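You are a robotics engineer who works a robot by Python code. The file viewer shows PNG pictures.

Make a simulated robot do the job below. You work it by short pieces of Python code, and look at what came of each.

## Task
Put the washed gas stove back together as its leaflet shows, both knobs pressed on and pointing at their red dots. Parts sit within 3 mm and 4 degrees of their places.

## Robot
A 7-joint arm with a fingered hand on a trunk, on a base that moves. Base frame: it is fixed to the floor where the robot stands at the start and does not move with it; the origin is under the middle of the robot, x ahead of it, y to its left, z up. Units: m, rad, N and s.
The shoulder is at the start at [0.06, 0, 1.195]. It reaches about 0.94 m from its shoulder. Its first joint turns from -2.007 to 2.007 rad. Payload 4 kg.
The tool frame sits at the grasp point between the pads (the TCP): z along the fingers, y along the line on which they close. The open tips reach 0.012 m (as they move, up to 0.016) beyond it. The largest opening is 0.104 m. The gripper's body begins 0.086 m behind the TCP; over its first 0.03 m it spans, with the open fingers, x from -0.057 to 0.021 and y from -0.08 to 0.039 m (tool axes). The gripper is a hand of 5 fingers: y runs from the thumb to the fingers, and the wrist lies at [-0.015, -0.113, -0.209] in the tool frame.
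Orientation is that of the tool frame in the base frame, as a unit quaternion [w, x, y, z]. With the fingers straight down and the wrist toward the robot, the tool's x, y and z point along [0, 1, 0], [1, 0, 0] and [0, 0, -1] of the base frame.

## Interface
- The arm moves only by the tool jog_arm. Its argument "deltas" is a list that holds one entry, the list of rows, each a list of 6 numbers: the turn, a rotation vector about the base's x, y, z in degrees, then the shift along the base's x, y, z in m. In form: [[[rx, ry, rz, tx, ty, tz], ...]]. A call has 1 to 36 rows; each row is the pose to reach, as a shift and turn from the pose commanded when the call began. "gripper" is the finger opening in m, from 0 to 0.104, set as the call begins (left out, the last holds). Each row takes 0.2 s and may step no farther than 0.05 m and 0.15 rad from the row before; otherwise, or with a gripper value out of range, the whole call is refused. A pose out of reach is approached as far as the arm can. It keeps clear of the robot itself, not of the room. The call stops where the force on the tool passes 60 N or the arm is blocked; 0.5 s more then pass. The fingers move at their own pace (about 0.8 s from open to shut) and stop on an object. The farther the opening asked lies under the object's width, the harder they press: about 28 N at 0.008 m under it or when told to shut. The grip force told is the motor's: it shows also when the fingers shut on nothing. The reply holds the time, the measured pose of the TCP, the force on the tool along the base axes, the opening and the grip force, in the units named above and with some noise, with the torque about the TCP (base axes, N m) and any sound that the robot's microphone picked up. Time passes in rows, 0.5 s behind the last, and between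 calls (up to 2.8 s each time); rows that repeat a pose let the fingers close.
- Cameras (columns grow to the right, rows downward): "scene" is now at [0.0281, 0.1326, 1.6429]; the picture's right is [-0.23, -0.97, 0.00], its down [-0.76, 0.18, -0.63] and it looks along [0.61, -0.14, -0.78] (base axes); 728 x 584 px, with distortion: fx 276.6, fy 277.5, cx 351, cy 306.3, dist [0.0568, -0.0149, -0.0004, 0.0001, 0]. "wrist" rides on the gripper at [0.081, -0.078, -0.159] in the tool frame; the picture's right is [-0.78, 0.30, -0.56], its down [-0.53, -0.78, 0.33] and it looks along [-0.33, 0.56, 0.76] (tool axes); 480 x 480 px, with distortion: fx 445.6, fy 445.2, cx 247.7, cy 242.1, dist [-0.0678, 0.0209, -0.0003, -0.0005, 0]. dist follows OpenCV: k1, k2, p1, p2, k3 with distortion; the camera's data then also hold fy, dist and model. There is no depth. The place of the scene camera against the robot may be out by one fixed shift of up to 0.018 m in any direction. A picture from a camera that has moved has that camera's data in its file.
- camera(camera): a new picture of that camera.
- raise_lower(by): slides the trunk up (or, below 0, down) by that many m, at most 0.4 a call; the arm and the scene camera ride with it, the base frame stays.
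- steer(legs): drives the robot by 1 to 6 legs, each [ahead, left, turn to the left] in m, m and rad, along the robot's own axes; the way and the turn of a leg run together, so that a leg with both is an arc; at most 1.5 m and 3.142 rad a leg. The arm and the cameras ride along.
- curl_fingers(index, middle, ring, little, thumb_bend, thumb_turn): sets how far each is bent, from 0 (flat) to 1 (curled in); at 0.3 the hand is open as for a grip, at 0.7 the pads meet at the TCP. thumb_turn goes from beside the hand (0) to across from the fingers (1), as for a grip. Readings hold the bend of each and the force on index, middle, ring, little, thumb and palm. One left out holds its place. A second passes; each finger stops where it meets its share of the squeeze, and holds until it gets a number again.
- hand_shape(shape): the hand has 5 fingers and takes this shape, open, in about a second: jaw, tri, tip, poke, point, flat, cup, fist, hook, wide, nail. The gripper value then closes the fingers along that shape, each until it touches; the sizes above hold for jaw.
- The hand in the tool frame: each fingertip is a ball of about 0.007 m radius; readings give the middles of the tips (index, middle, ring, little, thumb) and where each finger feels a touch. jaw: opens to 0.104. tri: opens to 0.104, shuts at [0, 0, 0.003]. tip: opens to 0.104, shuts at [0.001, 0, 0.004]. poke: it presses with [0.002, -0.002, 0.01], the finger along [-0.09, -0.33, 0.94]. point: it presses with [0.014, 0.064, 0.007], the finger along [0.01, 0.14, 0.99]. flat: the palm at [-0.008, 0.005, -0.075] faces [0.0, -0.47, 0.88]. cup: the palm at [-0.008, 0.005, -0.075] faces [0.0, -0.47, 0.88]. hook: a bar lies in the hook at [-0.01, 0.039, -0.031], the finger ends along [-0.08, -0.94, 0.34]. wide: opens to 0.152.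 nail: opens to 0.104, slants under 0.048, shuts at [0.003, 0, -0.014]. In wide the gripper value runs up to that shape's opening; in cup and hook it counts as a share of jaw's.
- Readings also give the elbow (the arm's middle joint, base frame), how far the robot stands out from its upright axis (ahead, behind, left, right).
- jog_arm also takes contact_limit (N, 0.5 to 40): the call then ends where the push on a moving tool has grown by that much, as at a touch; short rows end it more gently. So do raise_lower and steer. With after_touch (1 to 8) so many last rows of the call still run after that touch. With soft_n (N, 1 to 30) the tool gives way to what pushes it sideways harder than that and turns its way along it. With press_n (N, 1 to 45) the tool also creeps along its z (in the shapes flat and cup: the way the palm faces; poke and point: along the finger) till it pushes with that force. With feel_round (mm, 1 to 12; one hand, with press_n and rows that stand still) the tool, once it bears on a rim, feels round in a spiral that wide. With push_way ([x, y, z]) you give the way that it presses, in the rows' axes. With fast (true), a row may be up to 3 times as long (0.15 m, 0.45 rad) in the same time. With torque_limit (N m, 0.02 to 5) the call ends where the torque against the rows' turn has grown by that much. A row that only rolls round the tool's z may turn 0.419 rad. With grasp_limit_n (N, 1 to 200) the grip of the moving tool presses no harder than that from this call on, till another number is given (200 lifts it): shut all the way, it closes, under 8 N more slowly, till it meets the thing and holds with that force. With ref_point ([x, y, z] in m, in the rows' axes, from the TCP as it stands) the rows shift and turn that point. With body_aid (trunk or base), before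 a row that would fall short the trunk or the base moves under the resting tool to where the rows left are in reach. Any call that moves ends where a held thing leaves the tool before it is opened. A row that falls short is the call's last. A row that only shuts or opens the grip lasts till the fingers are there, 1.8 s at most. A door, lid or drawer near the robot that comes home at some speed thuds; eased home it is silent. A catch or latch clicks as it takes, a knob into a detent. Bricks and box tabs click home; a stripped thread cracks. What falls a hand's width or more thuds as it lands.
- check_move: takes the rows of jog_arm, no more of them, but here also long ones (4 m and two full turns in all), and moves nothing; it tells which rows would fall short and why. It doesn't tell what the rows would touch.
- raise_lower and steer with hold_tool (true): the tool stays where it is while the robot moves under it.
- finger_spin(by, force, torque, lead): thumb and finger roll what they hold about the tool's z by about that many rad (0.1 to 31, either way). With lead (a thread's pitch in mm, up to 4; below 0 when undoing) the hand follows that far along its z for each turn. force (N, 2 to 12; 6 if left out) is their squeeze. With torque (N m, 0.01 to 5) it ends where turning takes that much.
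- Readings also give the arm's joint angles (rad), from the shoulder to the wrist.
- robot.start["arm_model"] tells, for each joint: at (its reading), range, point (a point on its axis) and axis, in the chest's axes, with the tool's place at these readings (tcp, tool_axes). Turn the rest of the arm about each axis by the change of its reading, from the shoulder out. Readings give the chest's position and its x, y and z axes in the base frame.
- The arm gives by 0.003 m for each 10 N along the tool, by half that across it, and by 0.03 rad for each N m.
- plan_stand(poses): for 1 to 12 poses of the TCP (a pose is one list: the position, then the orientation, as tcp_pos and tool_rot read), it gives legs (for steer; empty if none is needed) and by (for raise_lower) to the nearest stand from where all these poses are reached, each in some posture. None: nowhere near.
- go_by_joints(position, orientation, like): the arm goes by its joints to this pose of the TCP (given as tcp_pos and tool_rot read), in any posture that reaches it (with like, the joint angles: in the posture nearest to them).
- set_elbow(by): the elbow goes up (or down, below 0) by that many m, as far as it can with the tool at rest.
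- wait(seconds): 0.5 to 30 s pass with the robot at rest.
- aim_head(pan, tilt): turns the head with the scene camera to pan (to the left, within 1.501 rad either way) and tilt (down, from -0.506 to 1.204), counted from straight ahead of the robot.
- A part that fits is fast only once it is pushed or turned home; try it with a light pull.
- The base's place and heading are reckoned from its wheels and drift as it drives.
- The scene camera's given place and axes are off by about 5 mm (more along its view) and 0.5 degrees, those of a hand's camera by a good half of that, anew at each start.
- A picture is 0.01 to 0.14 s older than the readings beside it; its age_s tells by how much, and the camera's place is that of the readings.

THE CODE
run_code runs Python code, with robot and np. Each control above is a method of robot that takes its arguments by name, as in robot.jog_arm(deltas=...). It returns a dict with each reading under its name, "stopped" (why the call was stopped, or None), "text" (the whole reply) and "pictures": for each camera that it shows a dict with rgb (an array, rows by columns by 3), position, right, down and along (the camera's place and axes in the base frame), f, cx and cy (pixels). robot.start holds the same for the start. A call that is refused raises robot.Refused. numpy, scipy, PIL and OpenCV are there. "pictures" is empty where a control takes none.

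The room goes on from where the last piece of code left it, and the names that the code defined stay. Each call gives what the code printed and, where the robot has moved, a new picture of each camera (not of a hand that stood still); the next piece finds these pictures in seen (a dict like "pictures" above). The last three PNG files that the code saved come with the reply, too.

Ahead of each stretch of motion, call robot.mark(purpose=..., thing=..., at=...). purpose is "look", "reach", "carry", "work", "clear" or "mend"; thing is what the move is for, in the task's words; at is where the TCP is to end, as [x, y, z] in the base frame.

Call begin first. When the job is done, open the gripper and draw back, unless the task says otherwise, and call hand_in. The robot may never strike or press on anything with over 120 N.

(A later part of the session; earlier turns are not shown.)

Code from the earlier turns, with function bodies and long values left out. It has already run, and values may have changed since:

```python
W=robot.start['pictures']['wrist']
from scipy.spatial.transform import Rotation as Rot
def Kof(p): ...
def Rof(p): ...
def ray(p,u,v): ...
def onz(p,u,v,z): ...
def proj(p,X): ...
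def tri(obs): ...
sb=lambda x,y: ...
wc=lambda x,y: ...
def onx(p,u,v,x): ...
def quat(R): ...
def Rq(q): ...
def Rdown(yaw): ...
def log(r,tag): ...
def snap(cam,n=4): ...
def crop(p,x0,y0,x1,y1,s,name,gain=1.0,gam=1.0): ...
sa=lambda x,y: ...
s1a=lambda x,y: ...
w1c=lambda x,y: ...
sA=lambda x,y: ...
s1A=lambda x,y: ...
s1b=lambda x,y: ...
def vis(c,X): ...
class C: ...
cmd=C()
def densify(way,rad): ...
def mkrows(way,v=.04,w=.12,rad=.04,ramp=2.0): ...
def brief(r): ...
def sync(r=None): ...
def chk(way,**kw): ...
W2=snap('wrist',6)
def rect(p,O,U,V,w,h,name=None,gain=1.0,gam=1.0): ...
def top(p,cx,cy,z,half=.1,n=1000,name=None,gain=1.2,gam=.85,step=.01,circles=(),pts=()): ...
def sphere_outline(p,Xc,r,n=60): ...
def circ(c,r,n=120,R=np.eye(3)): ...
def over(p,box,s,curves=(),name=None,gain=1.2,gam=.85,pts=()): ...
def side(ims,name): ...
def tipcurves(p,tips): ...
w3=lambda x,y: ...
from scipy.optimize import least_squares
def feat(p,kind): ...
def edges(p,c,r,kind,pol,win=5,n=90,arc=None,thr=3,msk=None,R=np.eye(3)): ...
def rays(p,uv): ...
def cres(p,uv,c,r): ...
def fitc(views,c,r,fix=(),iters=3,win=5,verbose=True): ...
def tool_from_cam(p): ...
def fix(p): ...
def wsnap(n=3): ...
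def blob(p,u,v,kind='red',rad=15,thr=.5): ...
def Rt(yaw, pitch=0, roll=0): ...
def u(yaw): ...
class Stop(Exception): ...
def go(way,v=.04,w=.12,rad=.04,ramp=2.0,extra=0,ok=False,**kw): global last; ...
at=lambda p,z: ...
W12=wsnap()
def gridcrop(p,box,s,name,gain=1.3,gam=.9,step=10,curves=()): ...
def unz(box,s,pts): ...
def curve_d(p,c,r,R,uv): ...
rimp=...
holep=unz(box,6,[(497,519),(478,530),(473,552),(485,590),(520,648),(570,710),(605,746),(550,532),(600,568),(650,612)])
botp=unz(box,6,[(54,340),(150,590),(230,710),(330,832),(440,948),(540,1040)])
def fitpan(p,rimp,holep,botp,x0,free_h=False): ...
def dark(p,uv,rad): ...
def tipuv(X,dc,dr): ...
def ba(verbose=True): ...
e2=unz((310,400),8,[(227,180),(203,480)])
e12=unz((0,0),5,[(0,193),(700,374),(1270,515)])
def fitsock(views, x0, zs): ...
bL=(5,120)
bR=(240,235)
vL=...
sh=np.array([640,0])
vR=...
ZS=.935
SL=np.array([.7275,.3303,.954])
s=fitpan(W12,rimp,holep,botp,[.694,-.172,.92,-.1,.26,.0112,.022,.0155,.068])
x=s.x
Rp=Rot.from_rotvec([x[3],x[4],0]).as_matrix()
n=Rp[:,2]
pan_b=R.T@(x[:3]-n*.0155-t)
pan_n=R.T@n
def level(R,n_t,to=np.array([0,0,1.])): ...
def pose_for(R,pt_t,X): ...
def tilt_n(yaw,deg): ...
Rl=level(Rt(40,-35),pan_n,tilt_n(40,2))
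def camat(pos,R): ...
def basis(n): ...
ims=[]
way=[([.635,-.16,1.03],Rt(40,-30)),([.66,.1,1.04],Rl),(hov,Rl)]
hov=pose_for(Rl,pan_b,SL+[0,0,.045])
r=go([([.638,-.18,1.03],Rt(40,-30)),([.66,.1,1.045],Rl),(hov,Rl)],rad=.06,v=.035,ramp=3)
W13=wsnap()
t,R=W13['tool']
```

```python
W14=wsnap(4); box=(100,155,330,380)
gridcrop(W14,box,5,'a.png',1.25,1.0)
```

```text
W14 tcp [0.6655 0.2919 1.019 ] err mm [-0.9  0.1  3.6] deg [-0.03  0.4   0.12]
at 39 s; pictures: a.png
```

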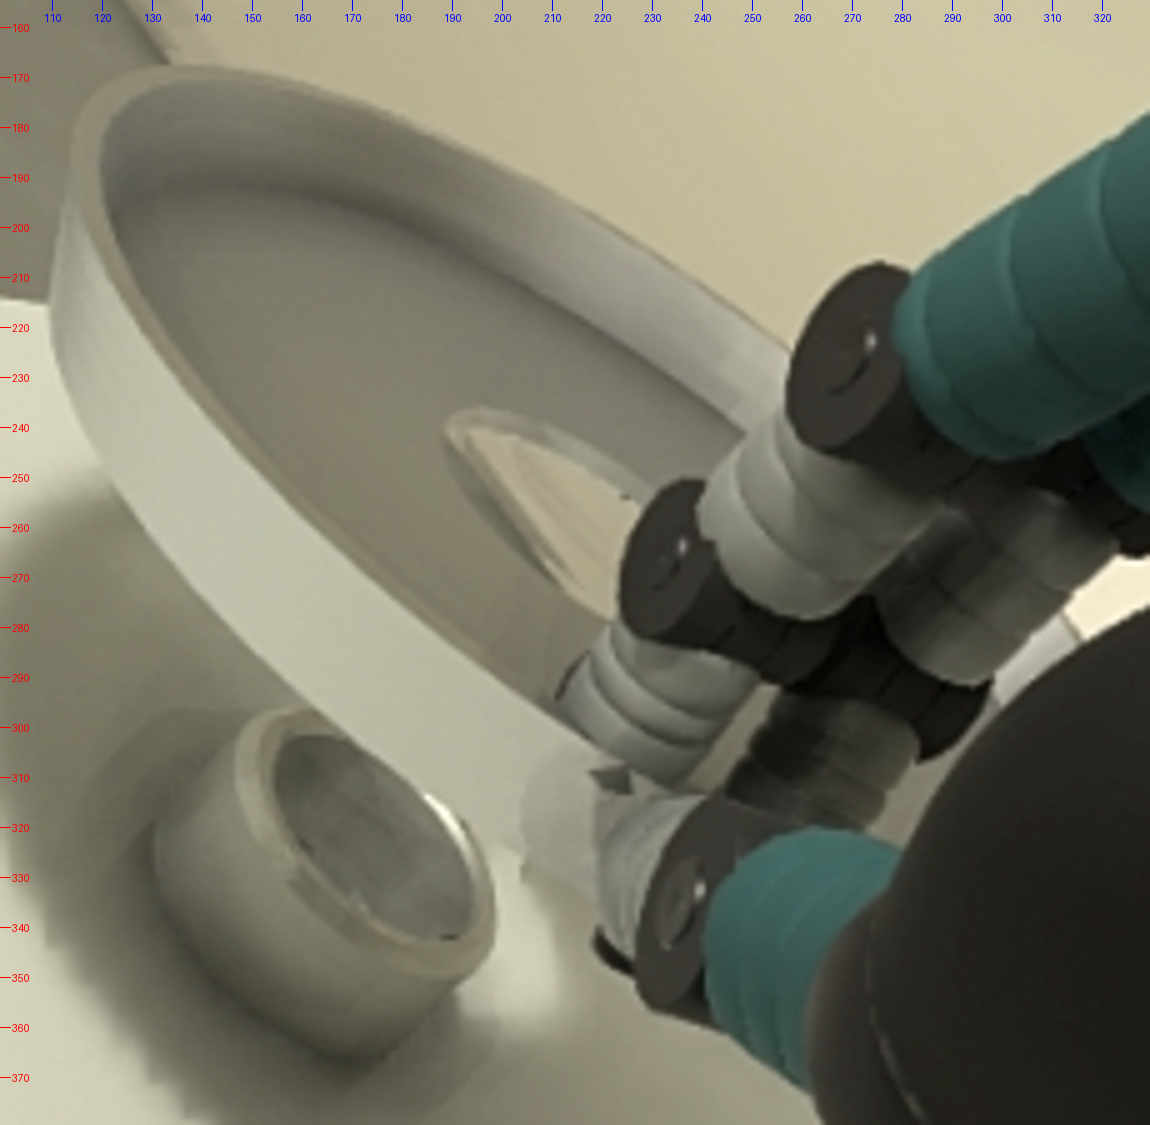

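```python
rimp=unz(box,5,[(180,65),(130,71),(90,98),(72,145),(76,205),(105,285),(160,375),(240,465),(340,560),(450,650),(560,725),(260,76),(360,106),(480,158),(600,220),(700,283),(790,348),(1064,616),(1080,636)])
holep=unz(box,5,[(485,408),(455,414),(443,433),(455,468),(495,520),(550,577),(605,618),(540,418),(600,448),(650,480)])
botp=unz(box,5,[(49,330),(68,410),(112,485),(190,587),(300,695),(420,788),(520,855)])
s=fitpan(W14,rimp,holep,botp,[.72,.335,1.015,0,0,.0112,.022,.0155,.068]); x=s.x
Rp=Rot.from_rotvec([x[3],x[4],0]).as_matrix(); n=Rp[:,2]; t,R=W14['tool']
print(x,s.fun.std(),'pitch',np.degrees(np.arcsin(n@u(40))),'roll',np.degrees(np.arcsin(n@u(130))))
pan_b=R.T@(x[:3]-n*.0155-t); pan_n=R.T@n; print(pan_b,pan_n)
vL2=(W14,unz(box,5,[(153,860),(165,910),(205,970),(270,1030),(345,1058),(395,1040)]),unz(box,5,[(275,709),(243,728),(235,770),(255,832),(440,979),(482,960),(496,915),(485,862)]),unz(box,5,[(310,733),(280,745),(274,785),(300,843),(355,900),(420,937),(462,935),(472,895),(455,845)]))
print(fitsock([vL2],[.727,.33,.0207,.954,.0167],ZS)); 
for zs in (.934,.935,.936): print(zs,fitsock([vL,vL2],[.727,.33,.0207,.954,.0167],zs))
over(W14,box,5,[proj(W14,circ(x[:3],.0744,200,Rp)),proj(W14,circ(x[:3]-n*x[5],x[6],100,Rp)),proj(W14,circ(x[:3]-n*x[7],x[8],200,Rp))],'a.png')
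```

```text
[ 0.7199  0.3387  1.0171 -0.1351 -0.0672  0.0112  0.0221  0.0152  0.069 ] 0.4461332095258895 pitch 2.02033174865429 roll 8.402048679049544
[-0.0004  0.0485  0.055 ] [ 0.0642  0.6002 -0.7973]
(array([0.7288, 0.3323, 0.0215, 0.9527, 0.0162]), np.float64(0.6707216628165994))
0.934 (array([0.7283, 0.3314, 0.0209, 0.9529, 0.0164]), np.float64(1.0953179199019585))
0.935 (array([0.7278, 0.3313, 0.021 , 0.9533, 0.0164]), np.float64(0.9993410317220137))
0.936 (array([0.7272, 0.3312, 0.0211, 0.9538, 0.0163]), np.float64(0.9666956693567439))
at 39 s; pictures: a.png
```

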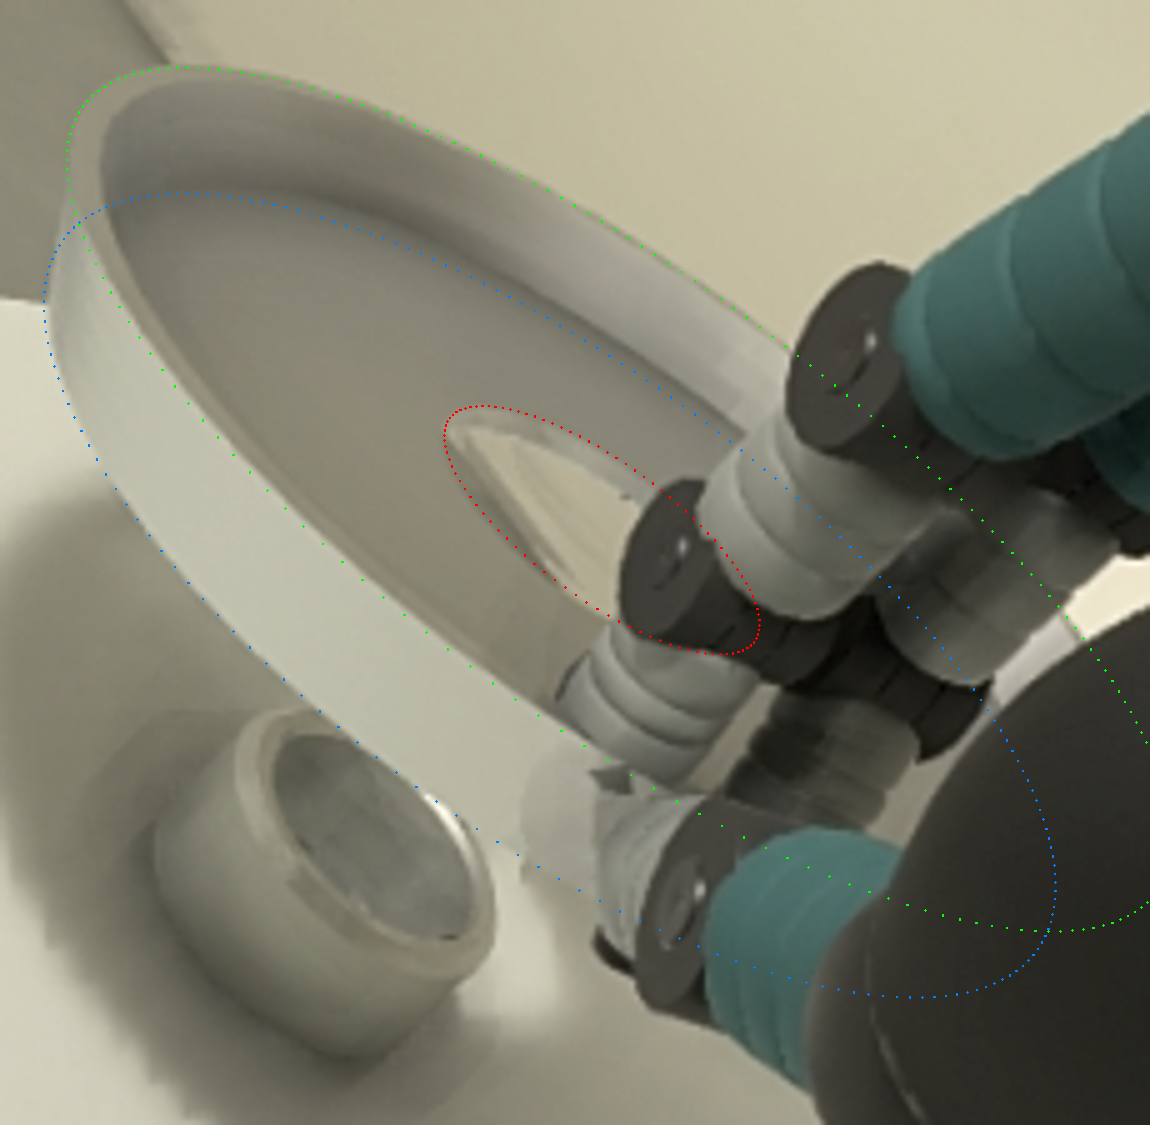

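```python
SL=np.array([.7282,.3317,.9535])
Rl=level(cmd.R,pan_n,tilt_n(40,1.5)); 
tg=pose_for(Rl,pan_b,SL+[0,0,.007]); print(tg,Rl)
robot.mark(purpose='carry',thing='drip pan',at=list(tg))
r=go([(tg,Rl)],v=.01,w=.035)
W15=wsnap(4); t,R=W15['tool']; print('hole',t+R@pan_b)
def panover(p,S_,name='a.png',box=(100,155,330,380)):
    t,R=p['tool']; B=basis(R@pan_n)
    return gridcrop(p,box,5,name,1.25,1.0,curves=[proj(p,circ(S_,.021)),proj(p,circ(at(S_,ZS),.021)),proj(p,circ(t+R@(pan_b+.0042*pan_n),.0221,60,B)),proj(p,circ(t+R@(pan_b+.0155*pan_n),.0744,200,B))])
panover(W15,SL)
```

```text
[0.6739 0.2854 0.9771] [[-0.6406  0.6484  0.4114]
 [ 0.7652  0.4942  0.4126]
 [ 0.0642  0.5791 -0.8127]]
{'stopped': None, 'time_s': 40.7, 'tcp_pos': [0.6744, 0.2848, 0.9782], 'ft_force': [-0.5, -0.5, -0.5], 'ft_torque': [-0.05, 0.03, 0.0], 'grip_width': 0.0001, 'grip_force': 28.1, 'finger forces': [14.7, 15.2, 0.1, 0.0, 28.5, 0.1], 'joint angles': [0.005, 1.148, 0.822, 1.972, -0.009, -0.963, -0.707]}
   touch [[0.0105, 0.0008, 0.002], [-0.0088, 0.001, 0.0021], None, None, [0.0, -0.0027, 0.0032]]
   joints allow a turn about the tool's z of [4.189, -1.047]
W15 tcp [0.6744 0.2852 0.9786] err mm [ 0.5 -0.1  1.5] deg [-0.15  0.17 -0.05]
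hole [0.7287 0.3315 0.9617]
at 41 s; pictures: scene, wrist, a.png
```

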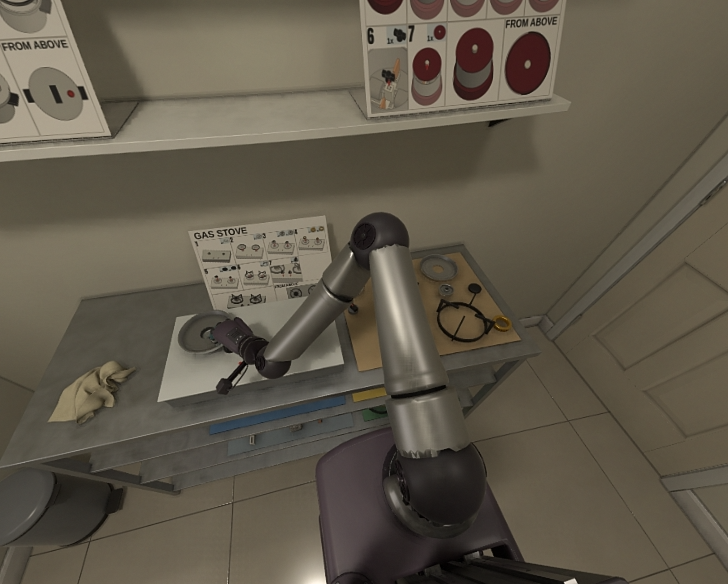

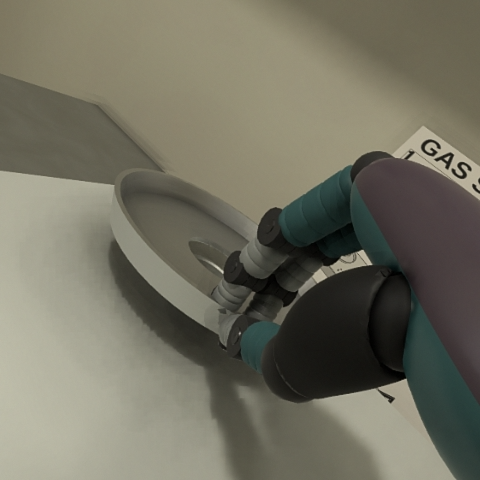

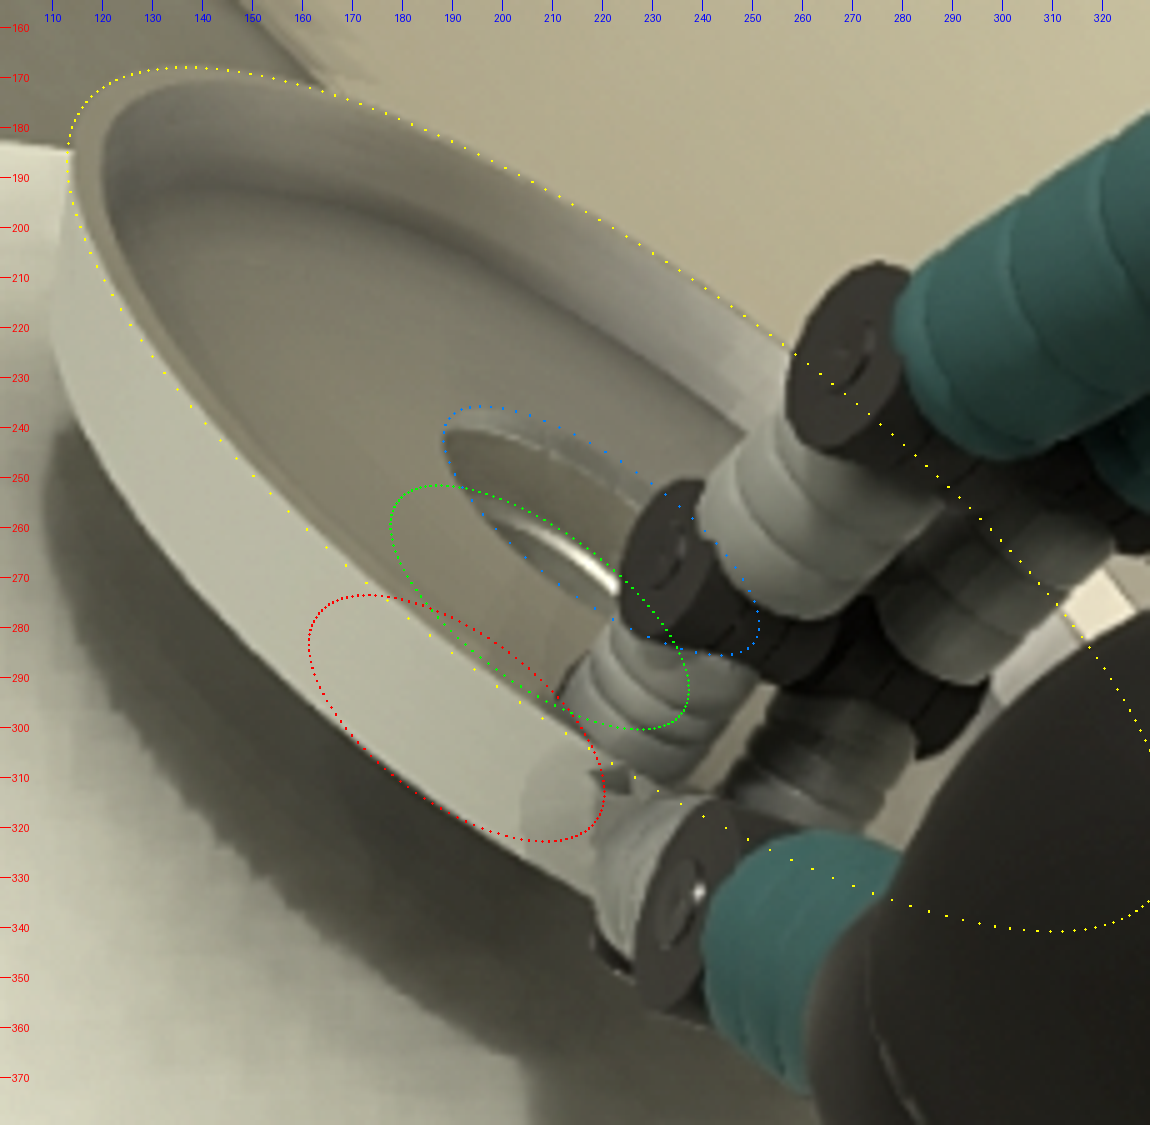

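```python
tg=pose_for(Rl,pan_b,at(SL,ZS+.002))+[-.0003,0,0]
robot.mark(purpose='carry',thing='drip pan',at=list(tg))
r=go([(tg,Rl)],v=.004,ramp=1,contact_limit=2.5,ok=True)
W16=wsnap(4); t,R=W16['tool']; print('hole',t+R@pan_b)
panover(W16,SL)
```

```text
{'stopped': None, 'time_s': 42.5, 'tcp_pos': [0.674, 0.285, 0.9566], 'ft_force': [-1.1, -0.3, 0.6], 'ft_torque': [0.02, -0.01, 0.02], 'grip_width': 0.0001, 'grip_force': 28.3, 'finger forces': [14.1, 14.2, 0.1, 0.0, 27.2, 0.0], 'joint angles': [-0.01, 1.208, 0.792, 1.95, -0.058, -0.993, -0.695]}
   touch [[0.0109, -0.0019, 0.0025], [-0.0089, -0.0002, 0.0016], None, None, [0.0013, -0.0028, 0.0029]]
   joints allow a turn about the tool's z of [3.84, -0.873]
W16 tcp [0.6726 0.2852 0.9571] err mm [-1.  -0.1  3.5] deg [-0.05  0.08 -0.07]
hole [0.7269 0.3315 0.9404]
at 43 s; pictures: scene, wrist, a.png
```

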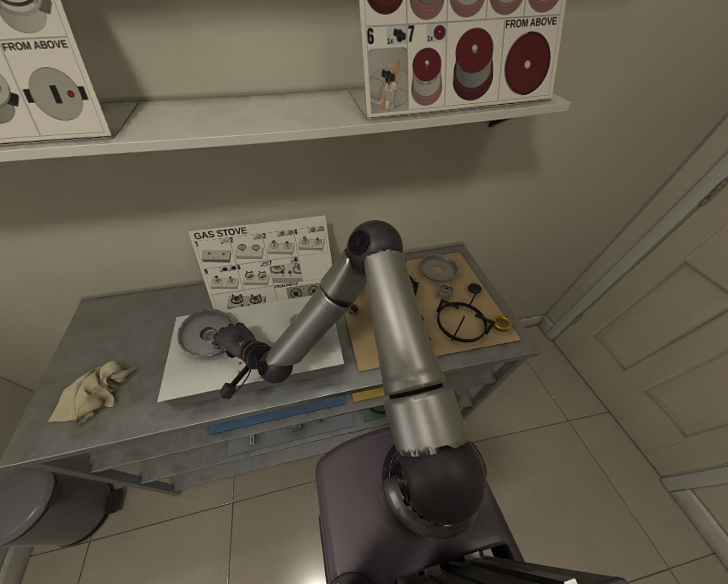

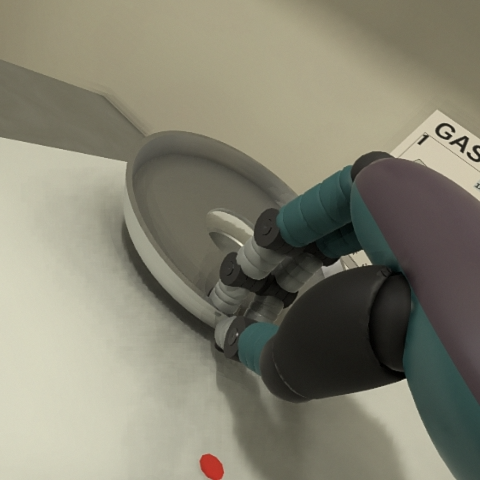

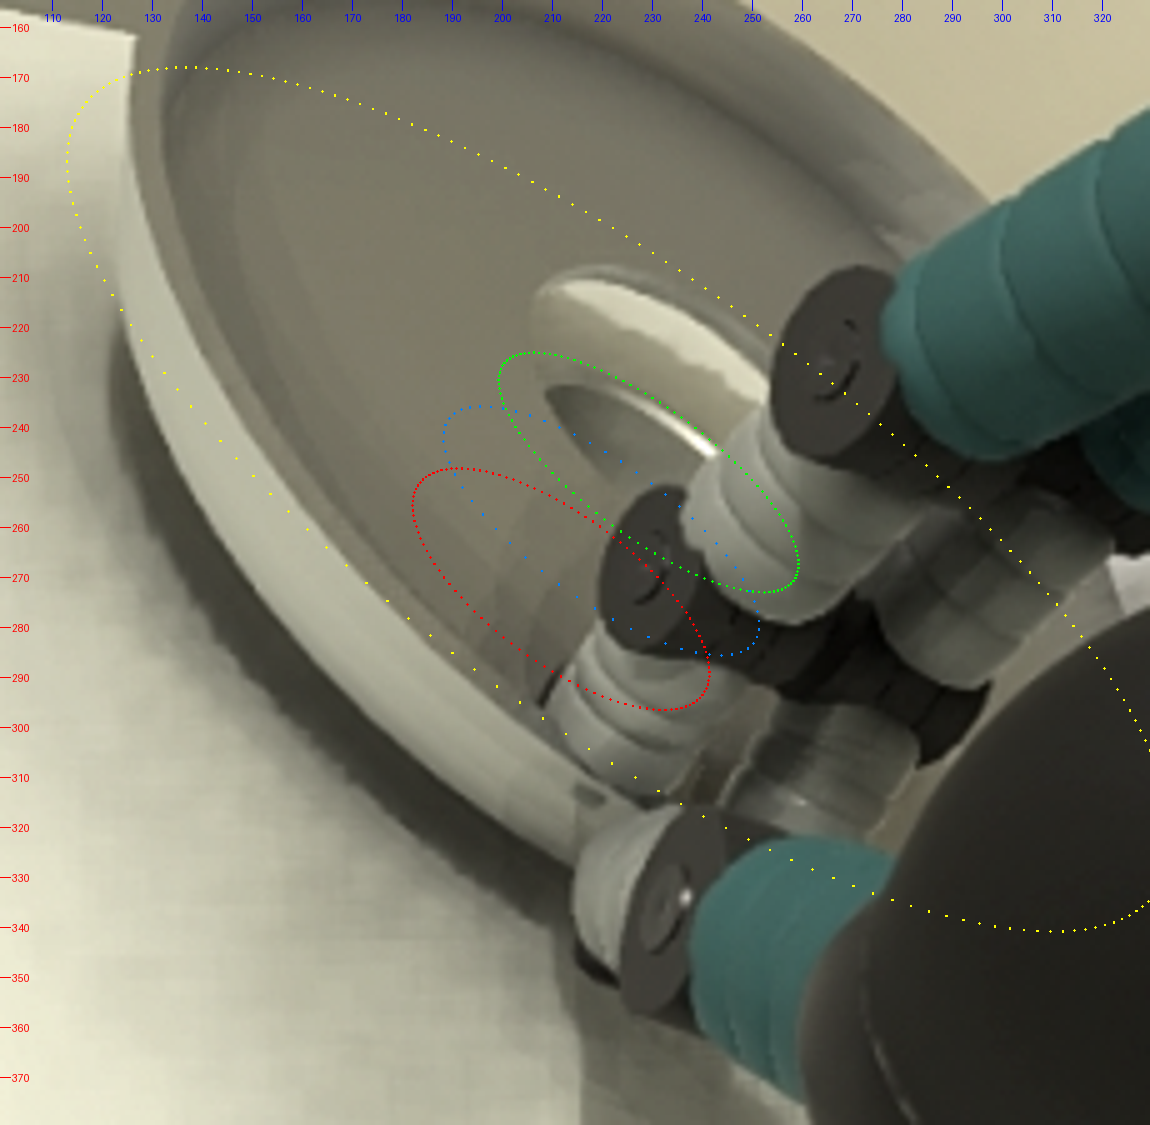

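```python
box=(110,120,340,350); gridcrop(W16,box,5,'a.png',1.4,1.0)
crop(snap('scene',4),165,295,265,375,10,'b.png',1.3)
```

```text
at 43 s; pictures: a.png, b.png
```

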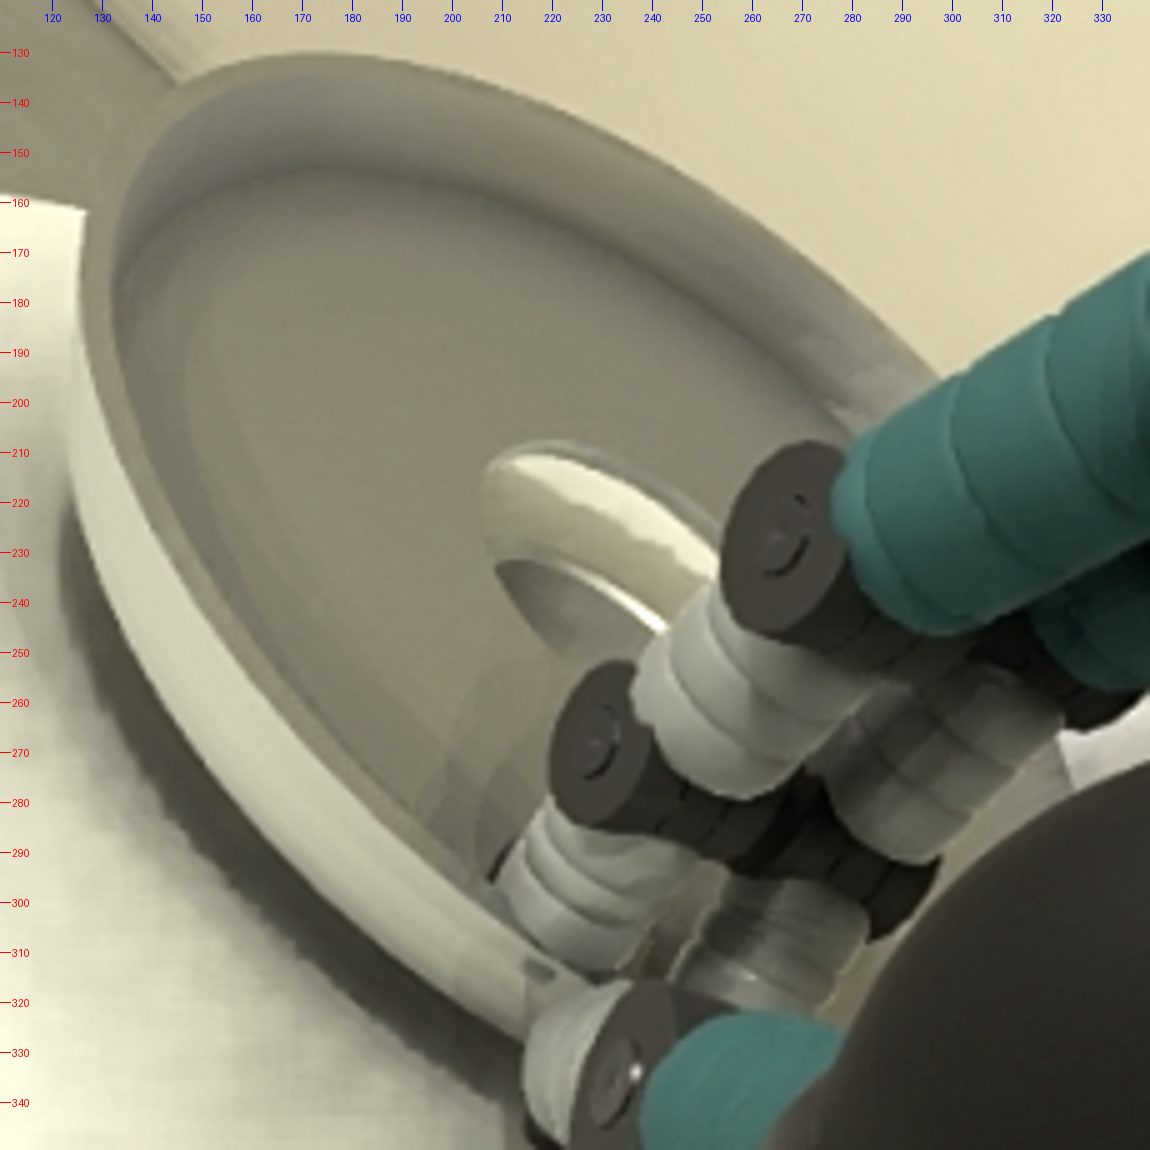

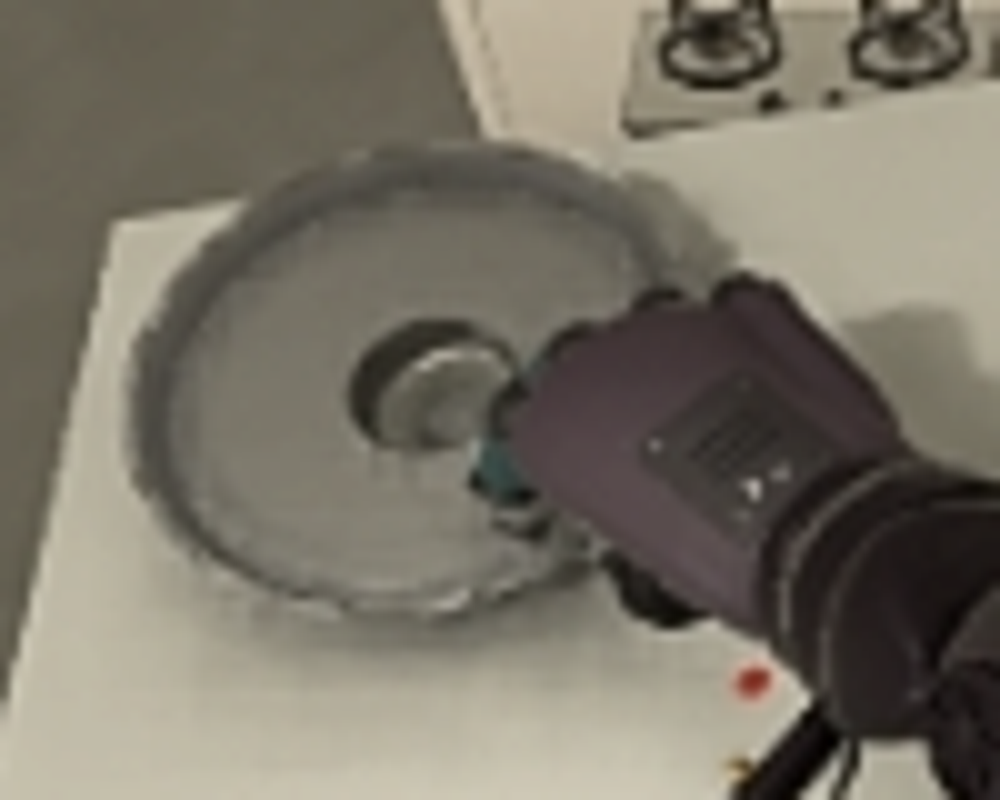

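```python
rimp=unz(box,5,[(320,51),(250,60),(185,86),(87,212),(78,290),(92,385),(130,490),(200,620),(290,742),(400,855),(520,945),(420,63),(540,102),(660,162),(790,250),(880,322),(935,372),(1058,733),(1072,782)])
holep=unz(box,5,[(552,437),(510,446),(484,470),(478,510),(492,560),(520,612),(556,655),(620,452),(680,487),(718,520)])
botp=unz(box,5,[(68,470),(90,565),(150,690),(240,810),(350,918),(450,997),(515,1040)])
s=fitpan(W16,rimp,holep,botp,[.725,.33,.972,.2,-.2,.0112,.022,.0155,.068]); x=s.x
Rp=Rot.from_rotvec([x[3],x[4],0]).as_matrix(); n=Rp[:,2]; t,R=W16['tool']
print(x,s.fun.std(),'pitch',np.degrees(np.arcsin(n@u(40))),'roll',np.degrees(np.arcsin(n@u(130))))
hb=x[:3]-n*.0155; print('hole bottom',hb,'offset along u, lateral',(hb-SL)@u(40),(hb-SL)@u(130))
ring=circ(hb,.0221,37,Rp); 
for q in ring[::3]: print(np.round([np.degrees(np.arctan2(q[1]-SL[1],q[0]-SL[0])),np.hypot(*(q-SL)[:2])*1e3,(q[2]-SL[2])*1e3],1))
# socket bore edge seen through the hole
bp=unz(box,5,[(497,570),(520,560),(560,565),(610,592),(660,632)])
print([np.hypot(*(onz(W16,*q,SL[2]-.001)-SL)[:2]) for q in bp])
print('dot',onz(W16,*blob(W16,211,467,rad=22),ZS),onz(W2,*blob(W2,91,308,rad=12),ZS))
over(W16,box,5,[proj(W16,circ(x[:3],.0744,200,Rp)),proj(W16,circ(x[:3]-n*x[5],x[6],100,Rp)),proj(W16,circ(x[:3]-n*x[7],x[8],200,Rp)),proj(W16,circ(SL,.0164))],'a.png')
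```

```text
[ 0.7455  0.3446  0.9643  0.2432 -0.23    0.0099  0.0201  0.0141  0.0716] 2.076130761281747 pitch -19.047171183244682 roll -2.164515184120398
hole bottom [0.749  0.3483 0.9496] offset along u, lateral 0.026628729293435023 -0.0006554733163711601
[20.7 45.3  1.1]
[34.4 47.5  3.1]
[48.3 46.7  3.2]
[62.  43.1  1.4]
[75.  36.8 -1.8]
[86.1 27.9 -5.5]
[92.3 17.2 -8.9]
[ 68.8   6.9 -10.8]
[ -8.9  10.7 -10.9]
[-12.7  22.   -9.1]
[-4.  32.2 -5.9]
[ 7.7 40.1 -2.2]
[20.7 45.3  1.1]
[np.float64(0.015061656520154242), np.float64(0.01647794155738344), np.float64(0.018823541296374764), np.float64(0.01931844100414108), np.float64(0.01895237561025703)]
dot [0.6248 0.2486 0.935 ] [0.6247 0.2486 0.935 ]
at 43 s; pictures: a.png
```

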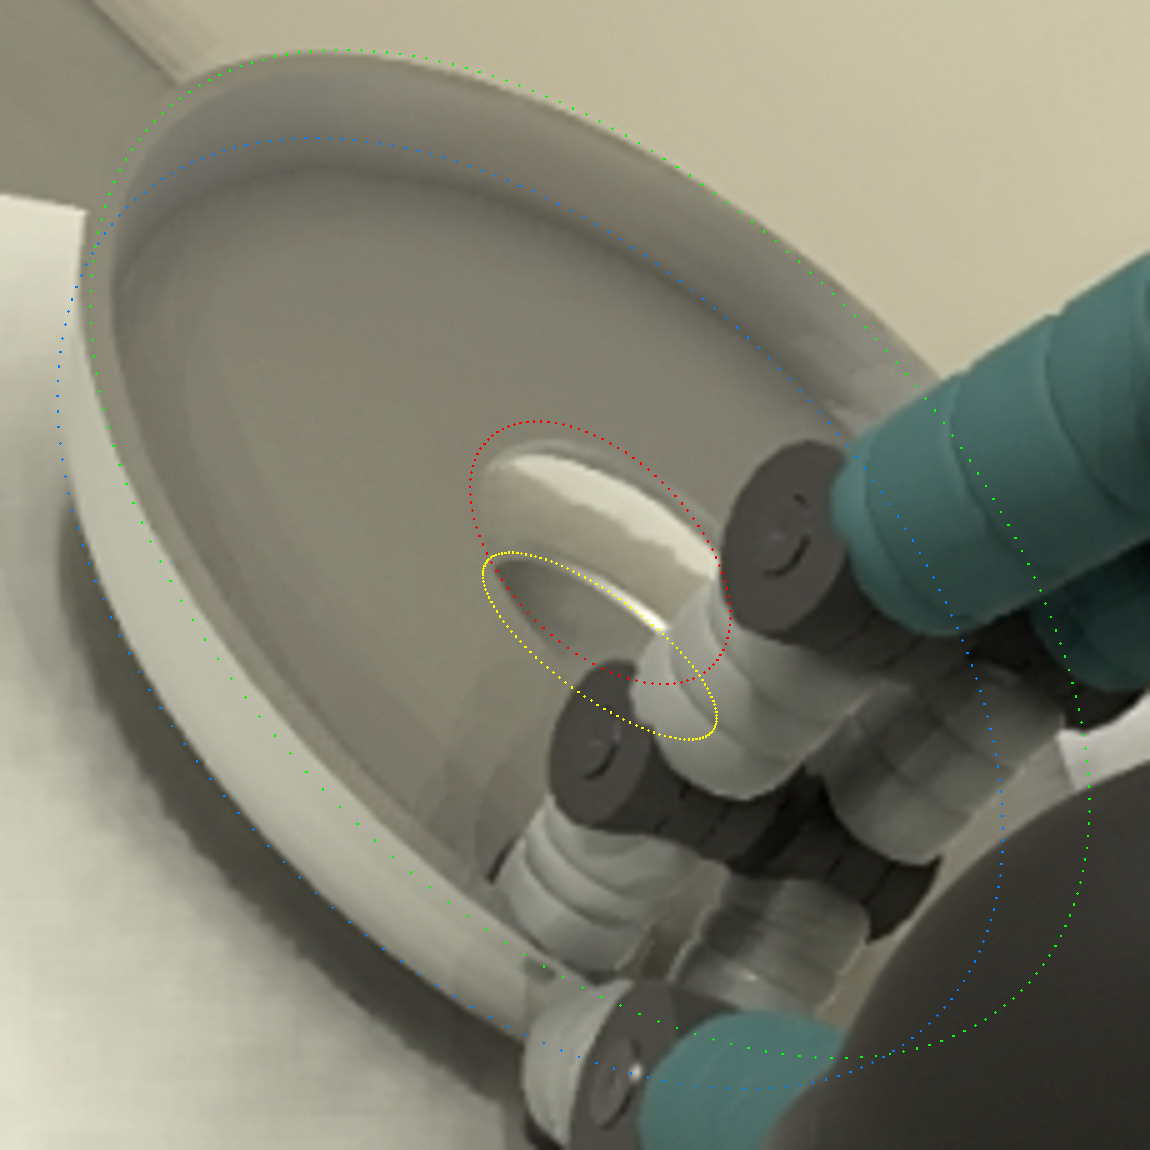

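```python
def fitpan(p,rimp,holep,botp,x0):
    def f(x):
        R=Rot.from_rotvec([x[3],x[4],0]).as_matrix(); n=R[:,2]
        o=[curve_d(p,x[:3],.0744,R,rimp),curve_d(p,x[:3]-n*x[5],x[6],R,holep)]
        if len(botp): o.append(curve_d(p,x[:3]-n*x[7],x[8],R,botp))
        o.append(np.array([(x[5]-.0113)/.001,(x[6]-.0221)/.0003,(x[7]-.0155)/.001,(x[8]-.0686)/.001]))
        return np.concatenate(o)
    return least_squares(f,x0,x_scale=[1e-3]*3+[.01]*2+[1e-3]*4,loss='soft_l1')
best=None
for a in (8,14,20):
    rv=np.cross([0,0,1],tilt_n(40,-a)); c0=t+.073*(np.cos(np.radians(a))*u(40)+[0,0,np.sin(np.radians(a))])
    s=fitpan(W16,rimp,holep,botp,list(c0)+list(rv[:2])+[.0113,.0221,.0155,.0686]); print(s.cost,s.x)
    if best is None or s.cost<best.cost: best=s
s=best;x=s.x; print(s.fun.round(1))
Rp=Rot.from_rotvec([x[3],x[4],0]).as_matrix(); n=Rp[:,2]
print('pitch',np.degrees(np.arcsin(n@u(40))),'roll',np.degrees(np.arcsin(n@u(130))))
hb=x[:3]-n*.0155; print('hole bottom',hb,'offset along u, lateral',(hb-SL)@u(40),(hb-SL)@u(130))
over(W16,box,5,[proj(W16,circ(x[:3],.0744,200,Rp)),proj(W16,circ(x[:3]-n*x[5],x[6],100,Rp)),proj(W16,circ(x[:3]-n*x[7],x[8],200,Rp)),proj(W16,circ(SL,.0164))],'a.png')
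```

```text
36.33443887767054 [ 0.7319  0.3349  0.9706  0.1914 -0.2027  0.0108  0.0215  0.0156  0.0691]
36.3344388774564 [ 0.7319  0.3349  0.9706  0.1914 -0.2027  0.0108  0.0215  0.0156  0.0691]
36.33443887755798 [ 0.7319  0.3349  0.9706  0.1914 -0.2027  0.0108  0.0215  0.0156  0.0691]
[-0.3 -0.1 -0.  -0.8 -0.8 -0.3  0.3  0.3  0.1 -0.1  0.5  0.1  0.4  0.3 -0.1 -1.2 -2.2 15.1 15.   1.2  1.6  0.9  0.6  0.5 -0.2 -0.7  0.2 -0.6 -1.2
 -0.  -0.5 -0.4  0.2  0.7  0.3 -0.4 -0.5 -1.9  0.1  0.5]
pitch -15.943125412992542 roll -0.9255854813326532
hole bottom [0.735  0.3378 0.9557] offset along u, lateral 0.00910305474170881 0.00033149581254554876
at 43 s; pictures: a.png
```

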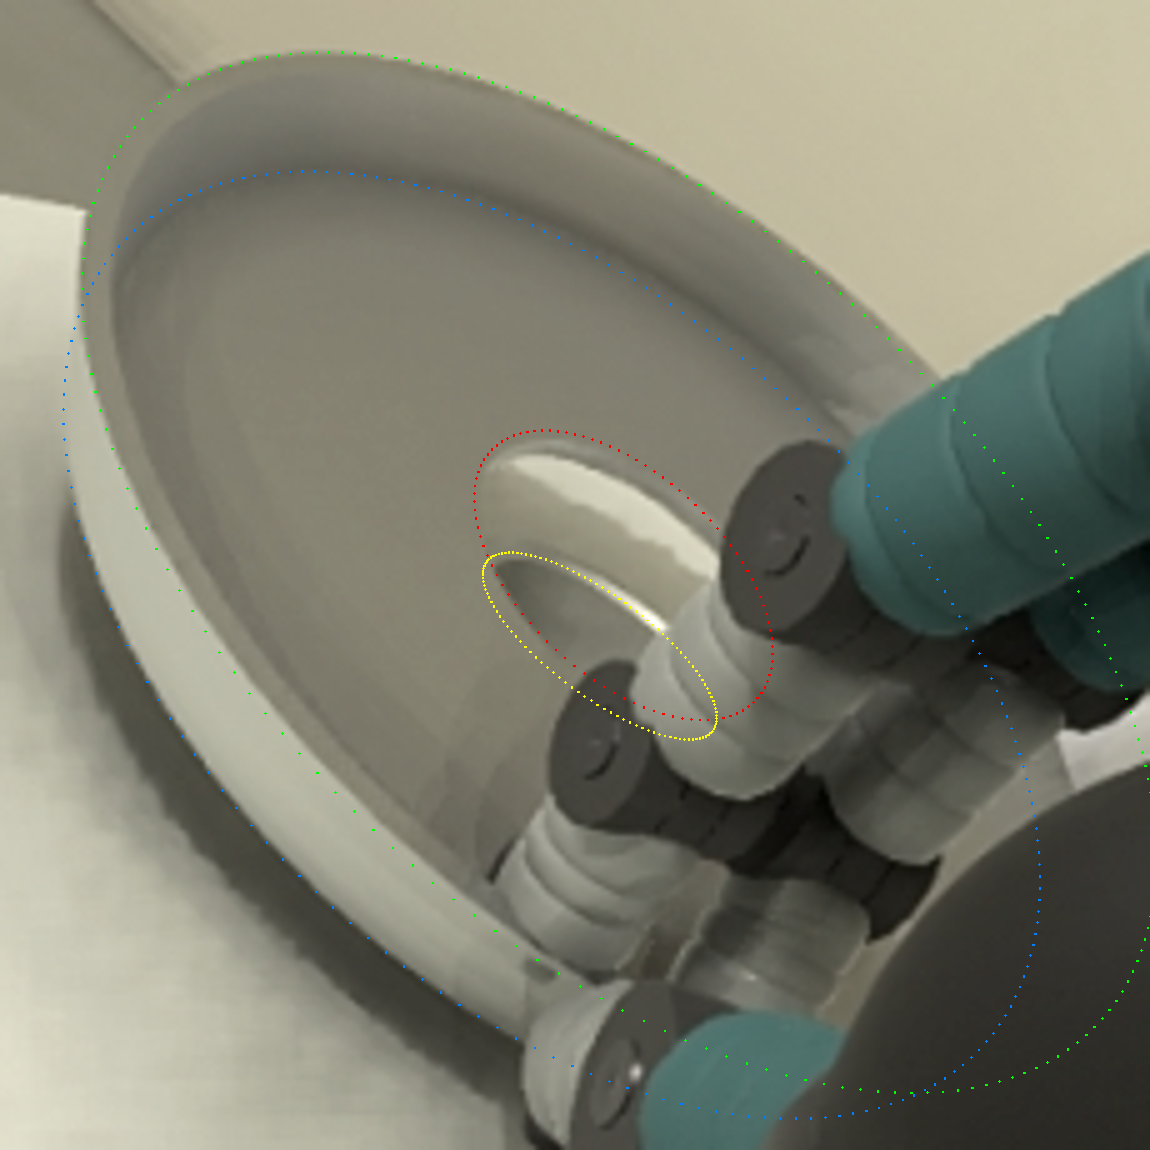

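```python
robot.mark(purpose='carry',thing='drip pan',at=list(cmd.p-.003*u(40)))
r=go([(cmd.p-.003*u(40),Rl)],v=.001,ramp=1,contact_limit=3,ok=True)
W17=wsnap(4); t,R=W17['tool']
panover(W17,SL,box=(100,120,330,350))
```

```text
{'stopped': None, 'time_s': 43.7, 'tcp_pos': [0.6716, 0.2819, 0.9543], 'ft_force': [-1.0, 0.2, -0.7], 'ft_torque': [-0.06, 0.04, 0.01], 'grip_width': 0.0001, 'grip_force': 28.2, 'finger forces': [14.9, 13.6, 0.0, 0.0, 27.7, 0.0], 'joint angles': [-0.005, 1.206, 0.791, 1.96, -0.061, -0.998, -0.691]}
   touch [[0.0106, 0.0, 0.0018], [-0.0093, -0.0003, 0.0024], None, None, [0.0008, -0.0028, 0.0027]]
   joints allow a turn about the tool's z of [3.84, -1.047]
W17 tcp [0.6718 0.28   0.9557] err mm [ 0.6 -3.4  2.1] deg [-0.07  0.1  -0.19]
at 44 s; pictures: scene, wrist, a.png
```

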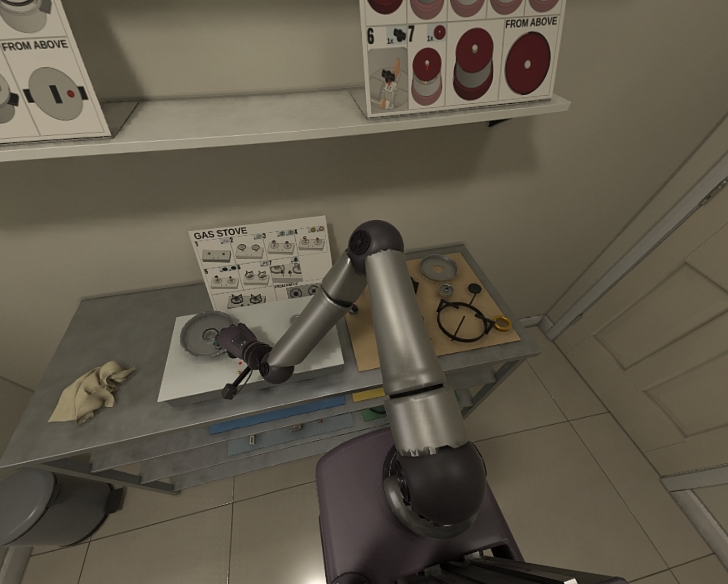

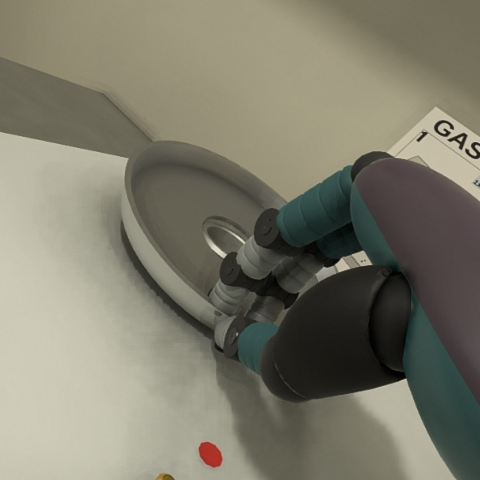

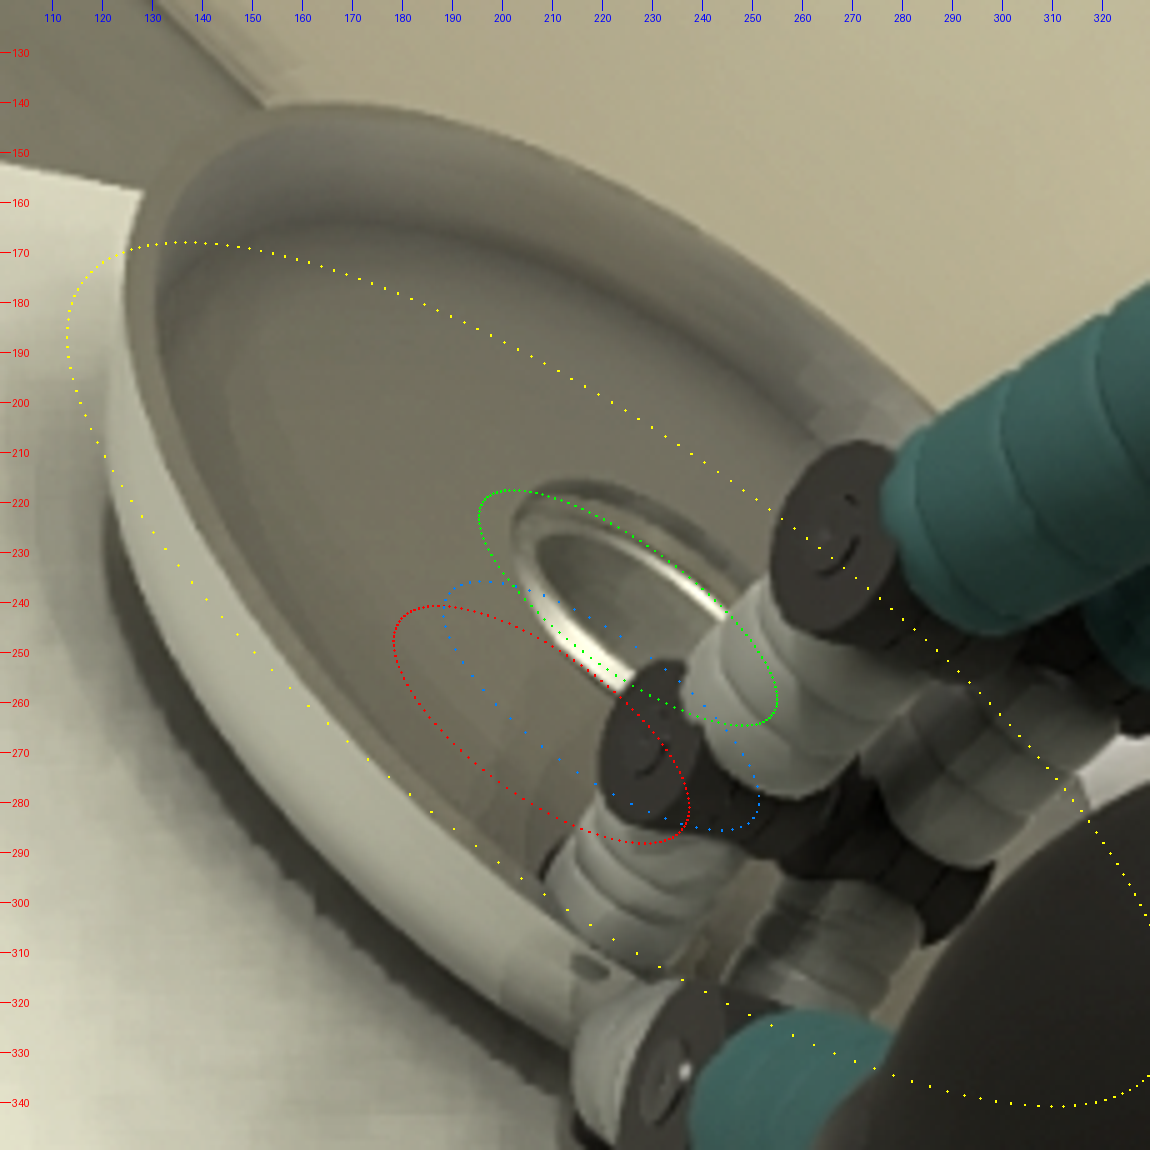

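```python
W18=wsnap(4); t,R=W18['tool']
for p in (W17,W18): print('dot',onz(p,*blob(p,210,454,rad=22),ZS))
gridcrop(W18,(180,195,280,285),11,'a.png',1.4,1.0,curves=[proj(W18,circ(SL,.021)),proj(W18,circ(SL,.0164))])
crop(snap('scene',6),180,310,250,365,14,'b.png',1.3)
```

```text
W18 tcp [0.6718 0.28   0.9557] err mm [ 0.6 -3.4  2.1] deg [-0.07  0.1  -0.19]
dot [0.6258 0.2468 0.935 ]
dot [0.6258 0.2468 0.935 ]
at 44 s; pictures: a.png, b.png
```

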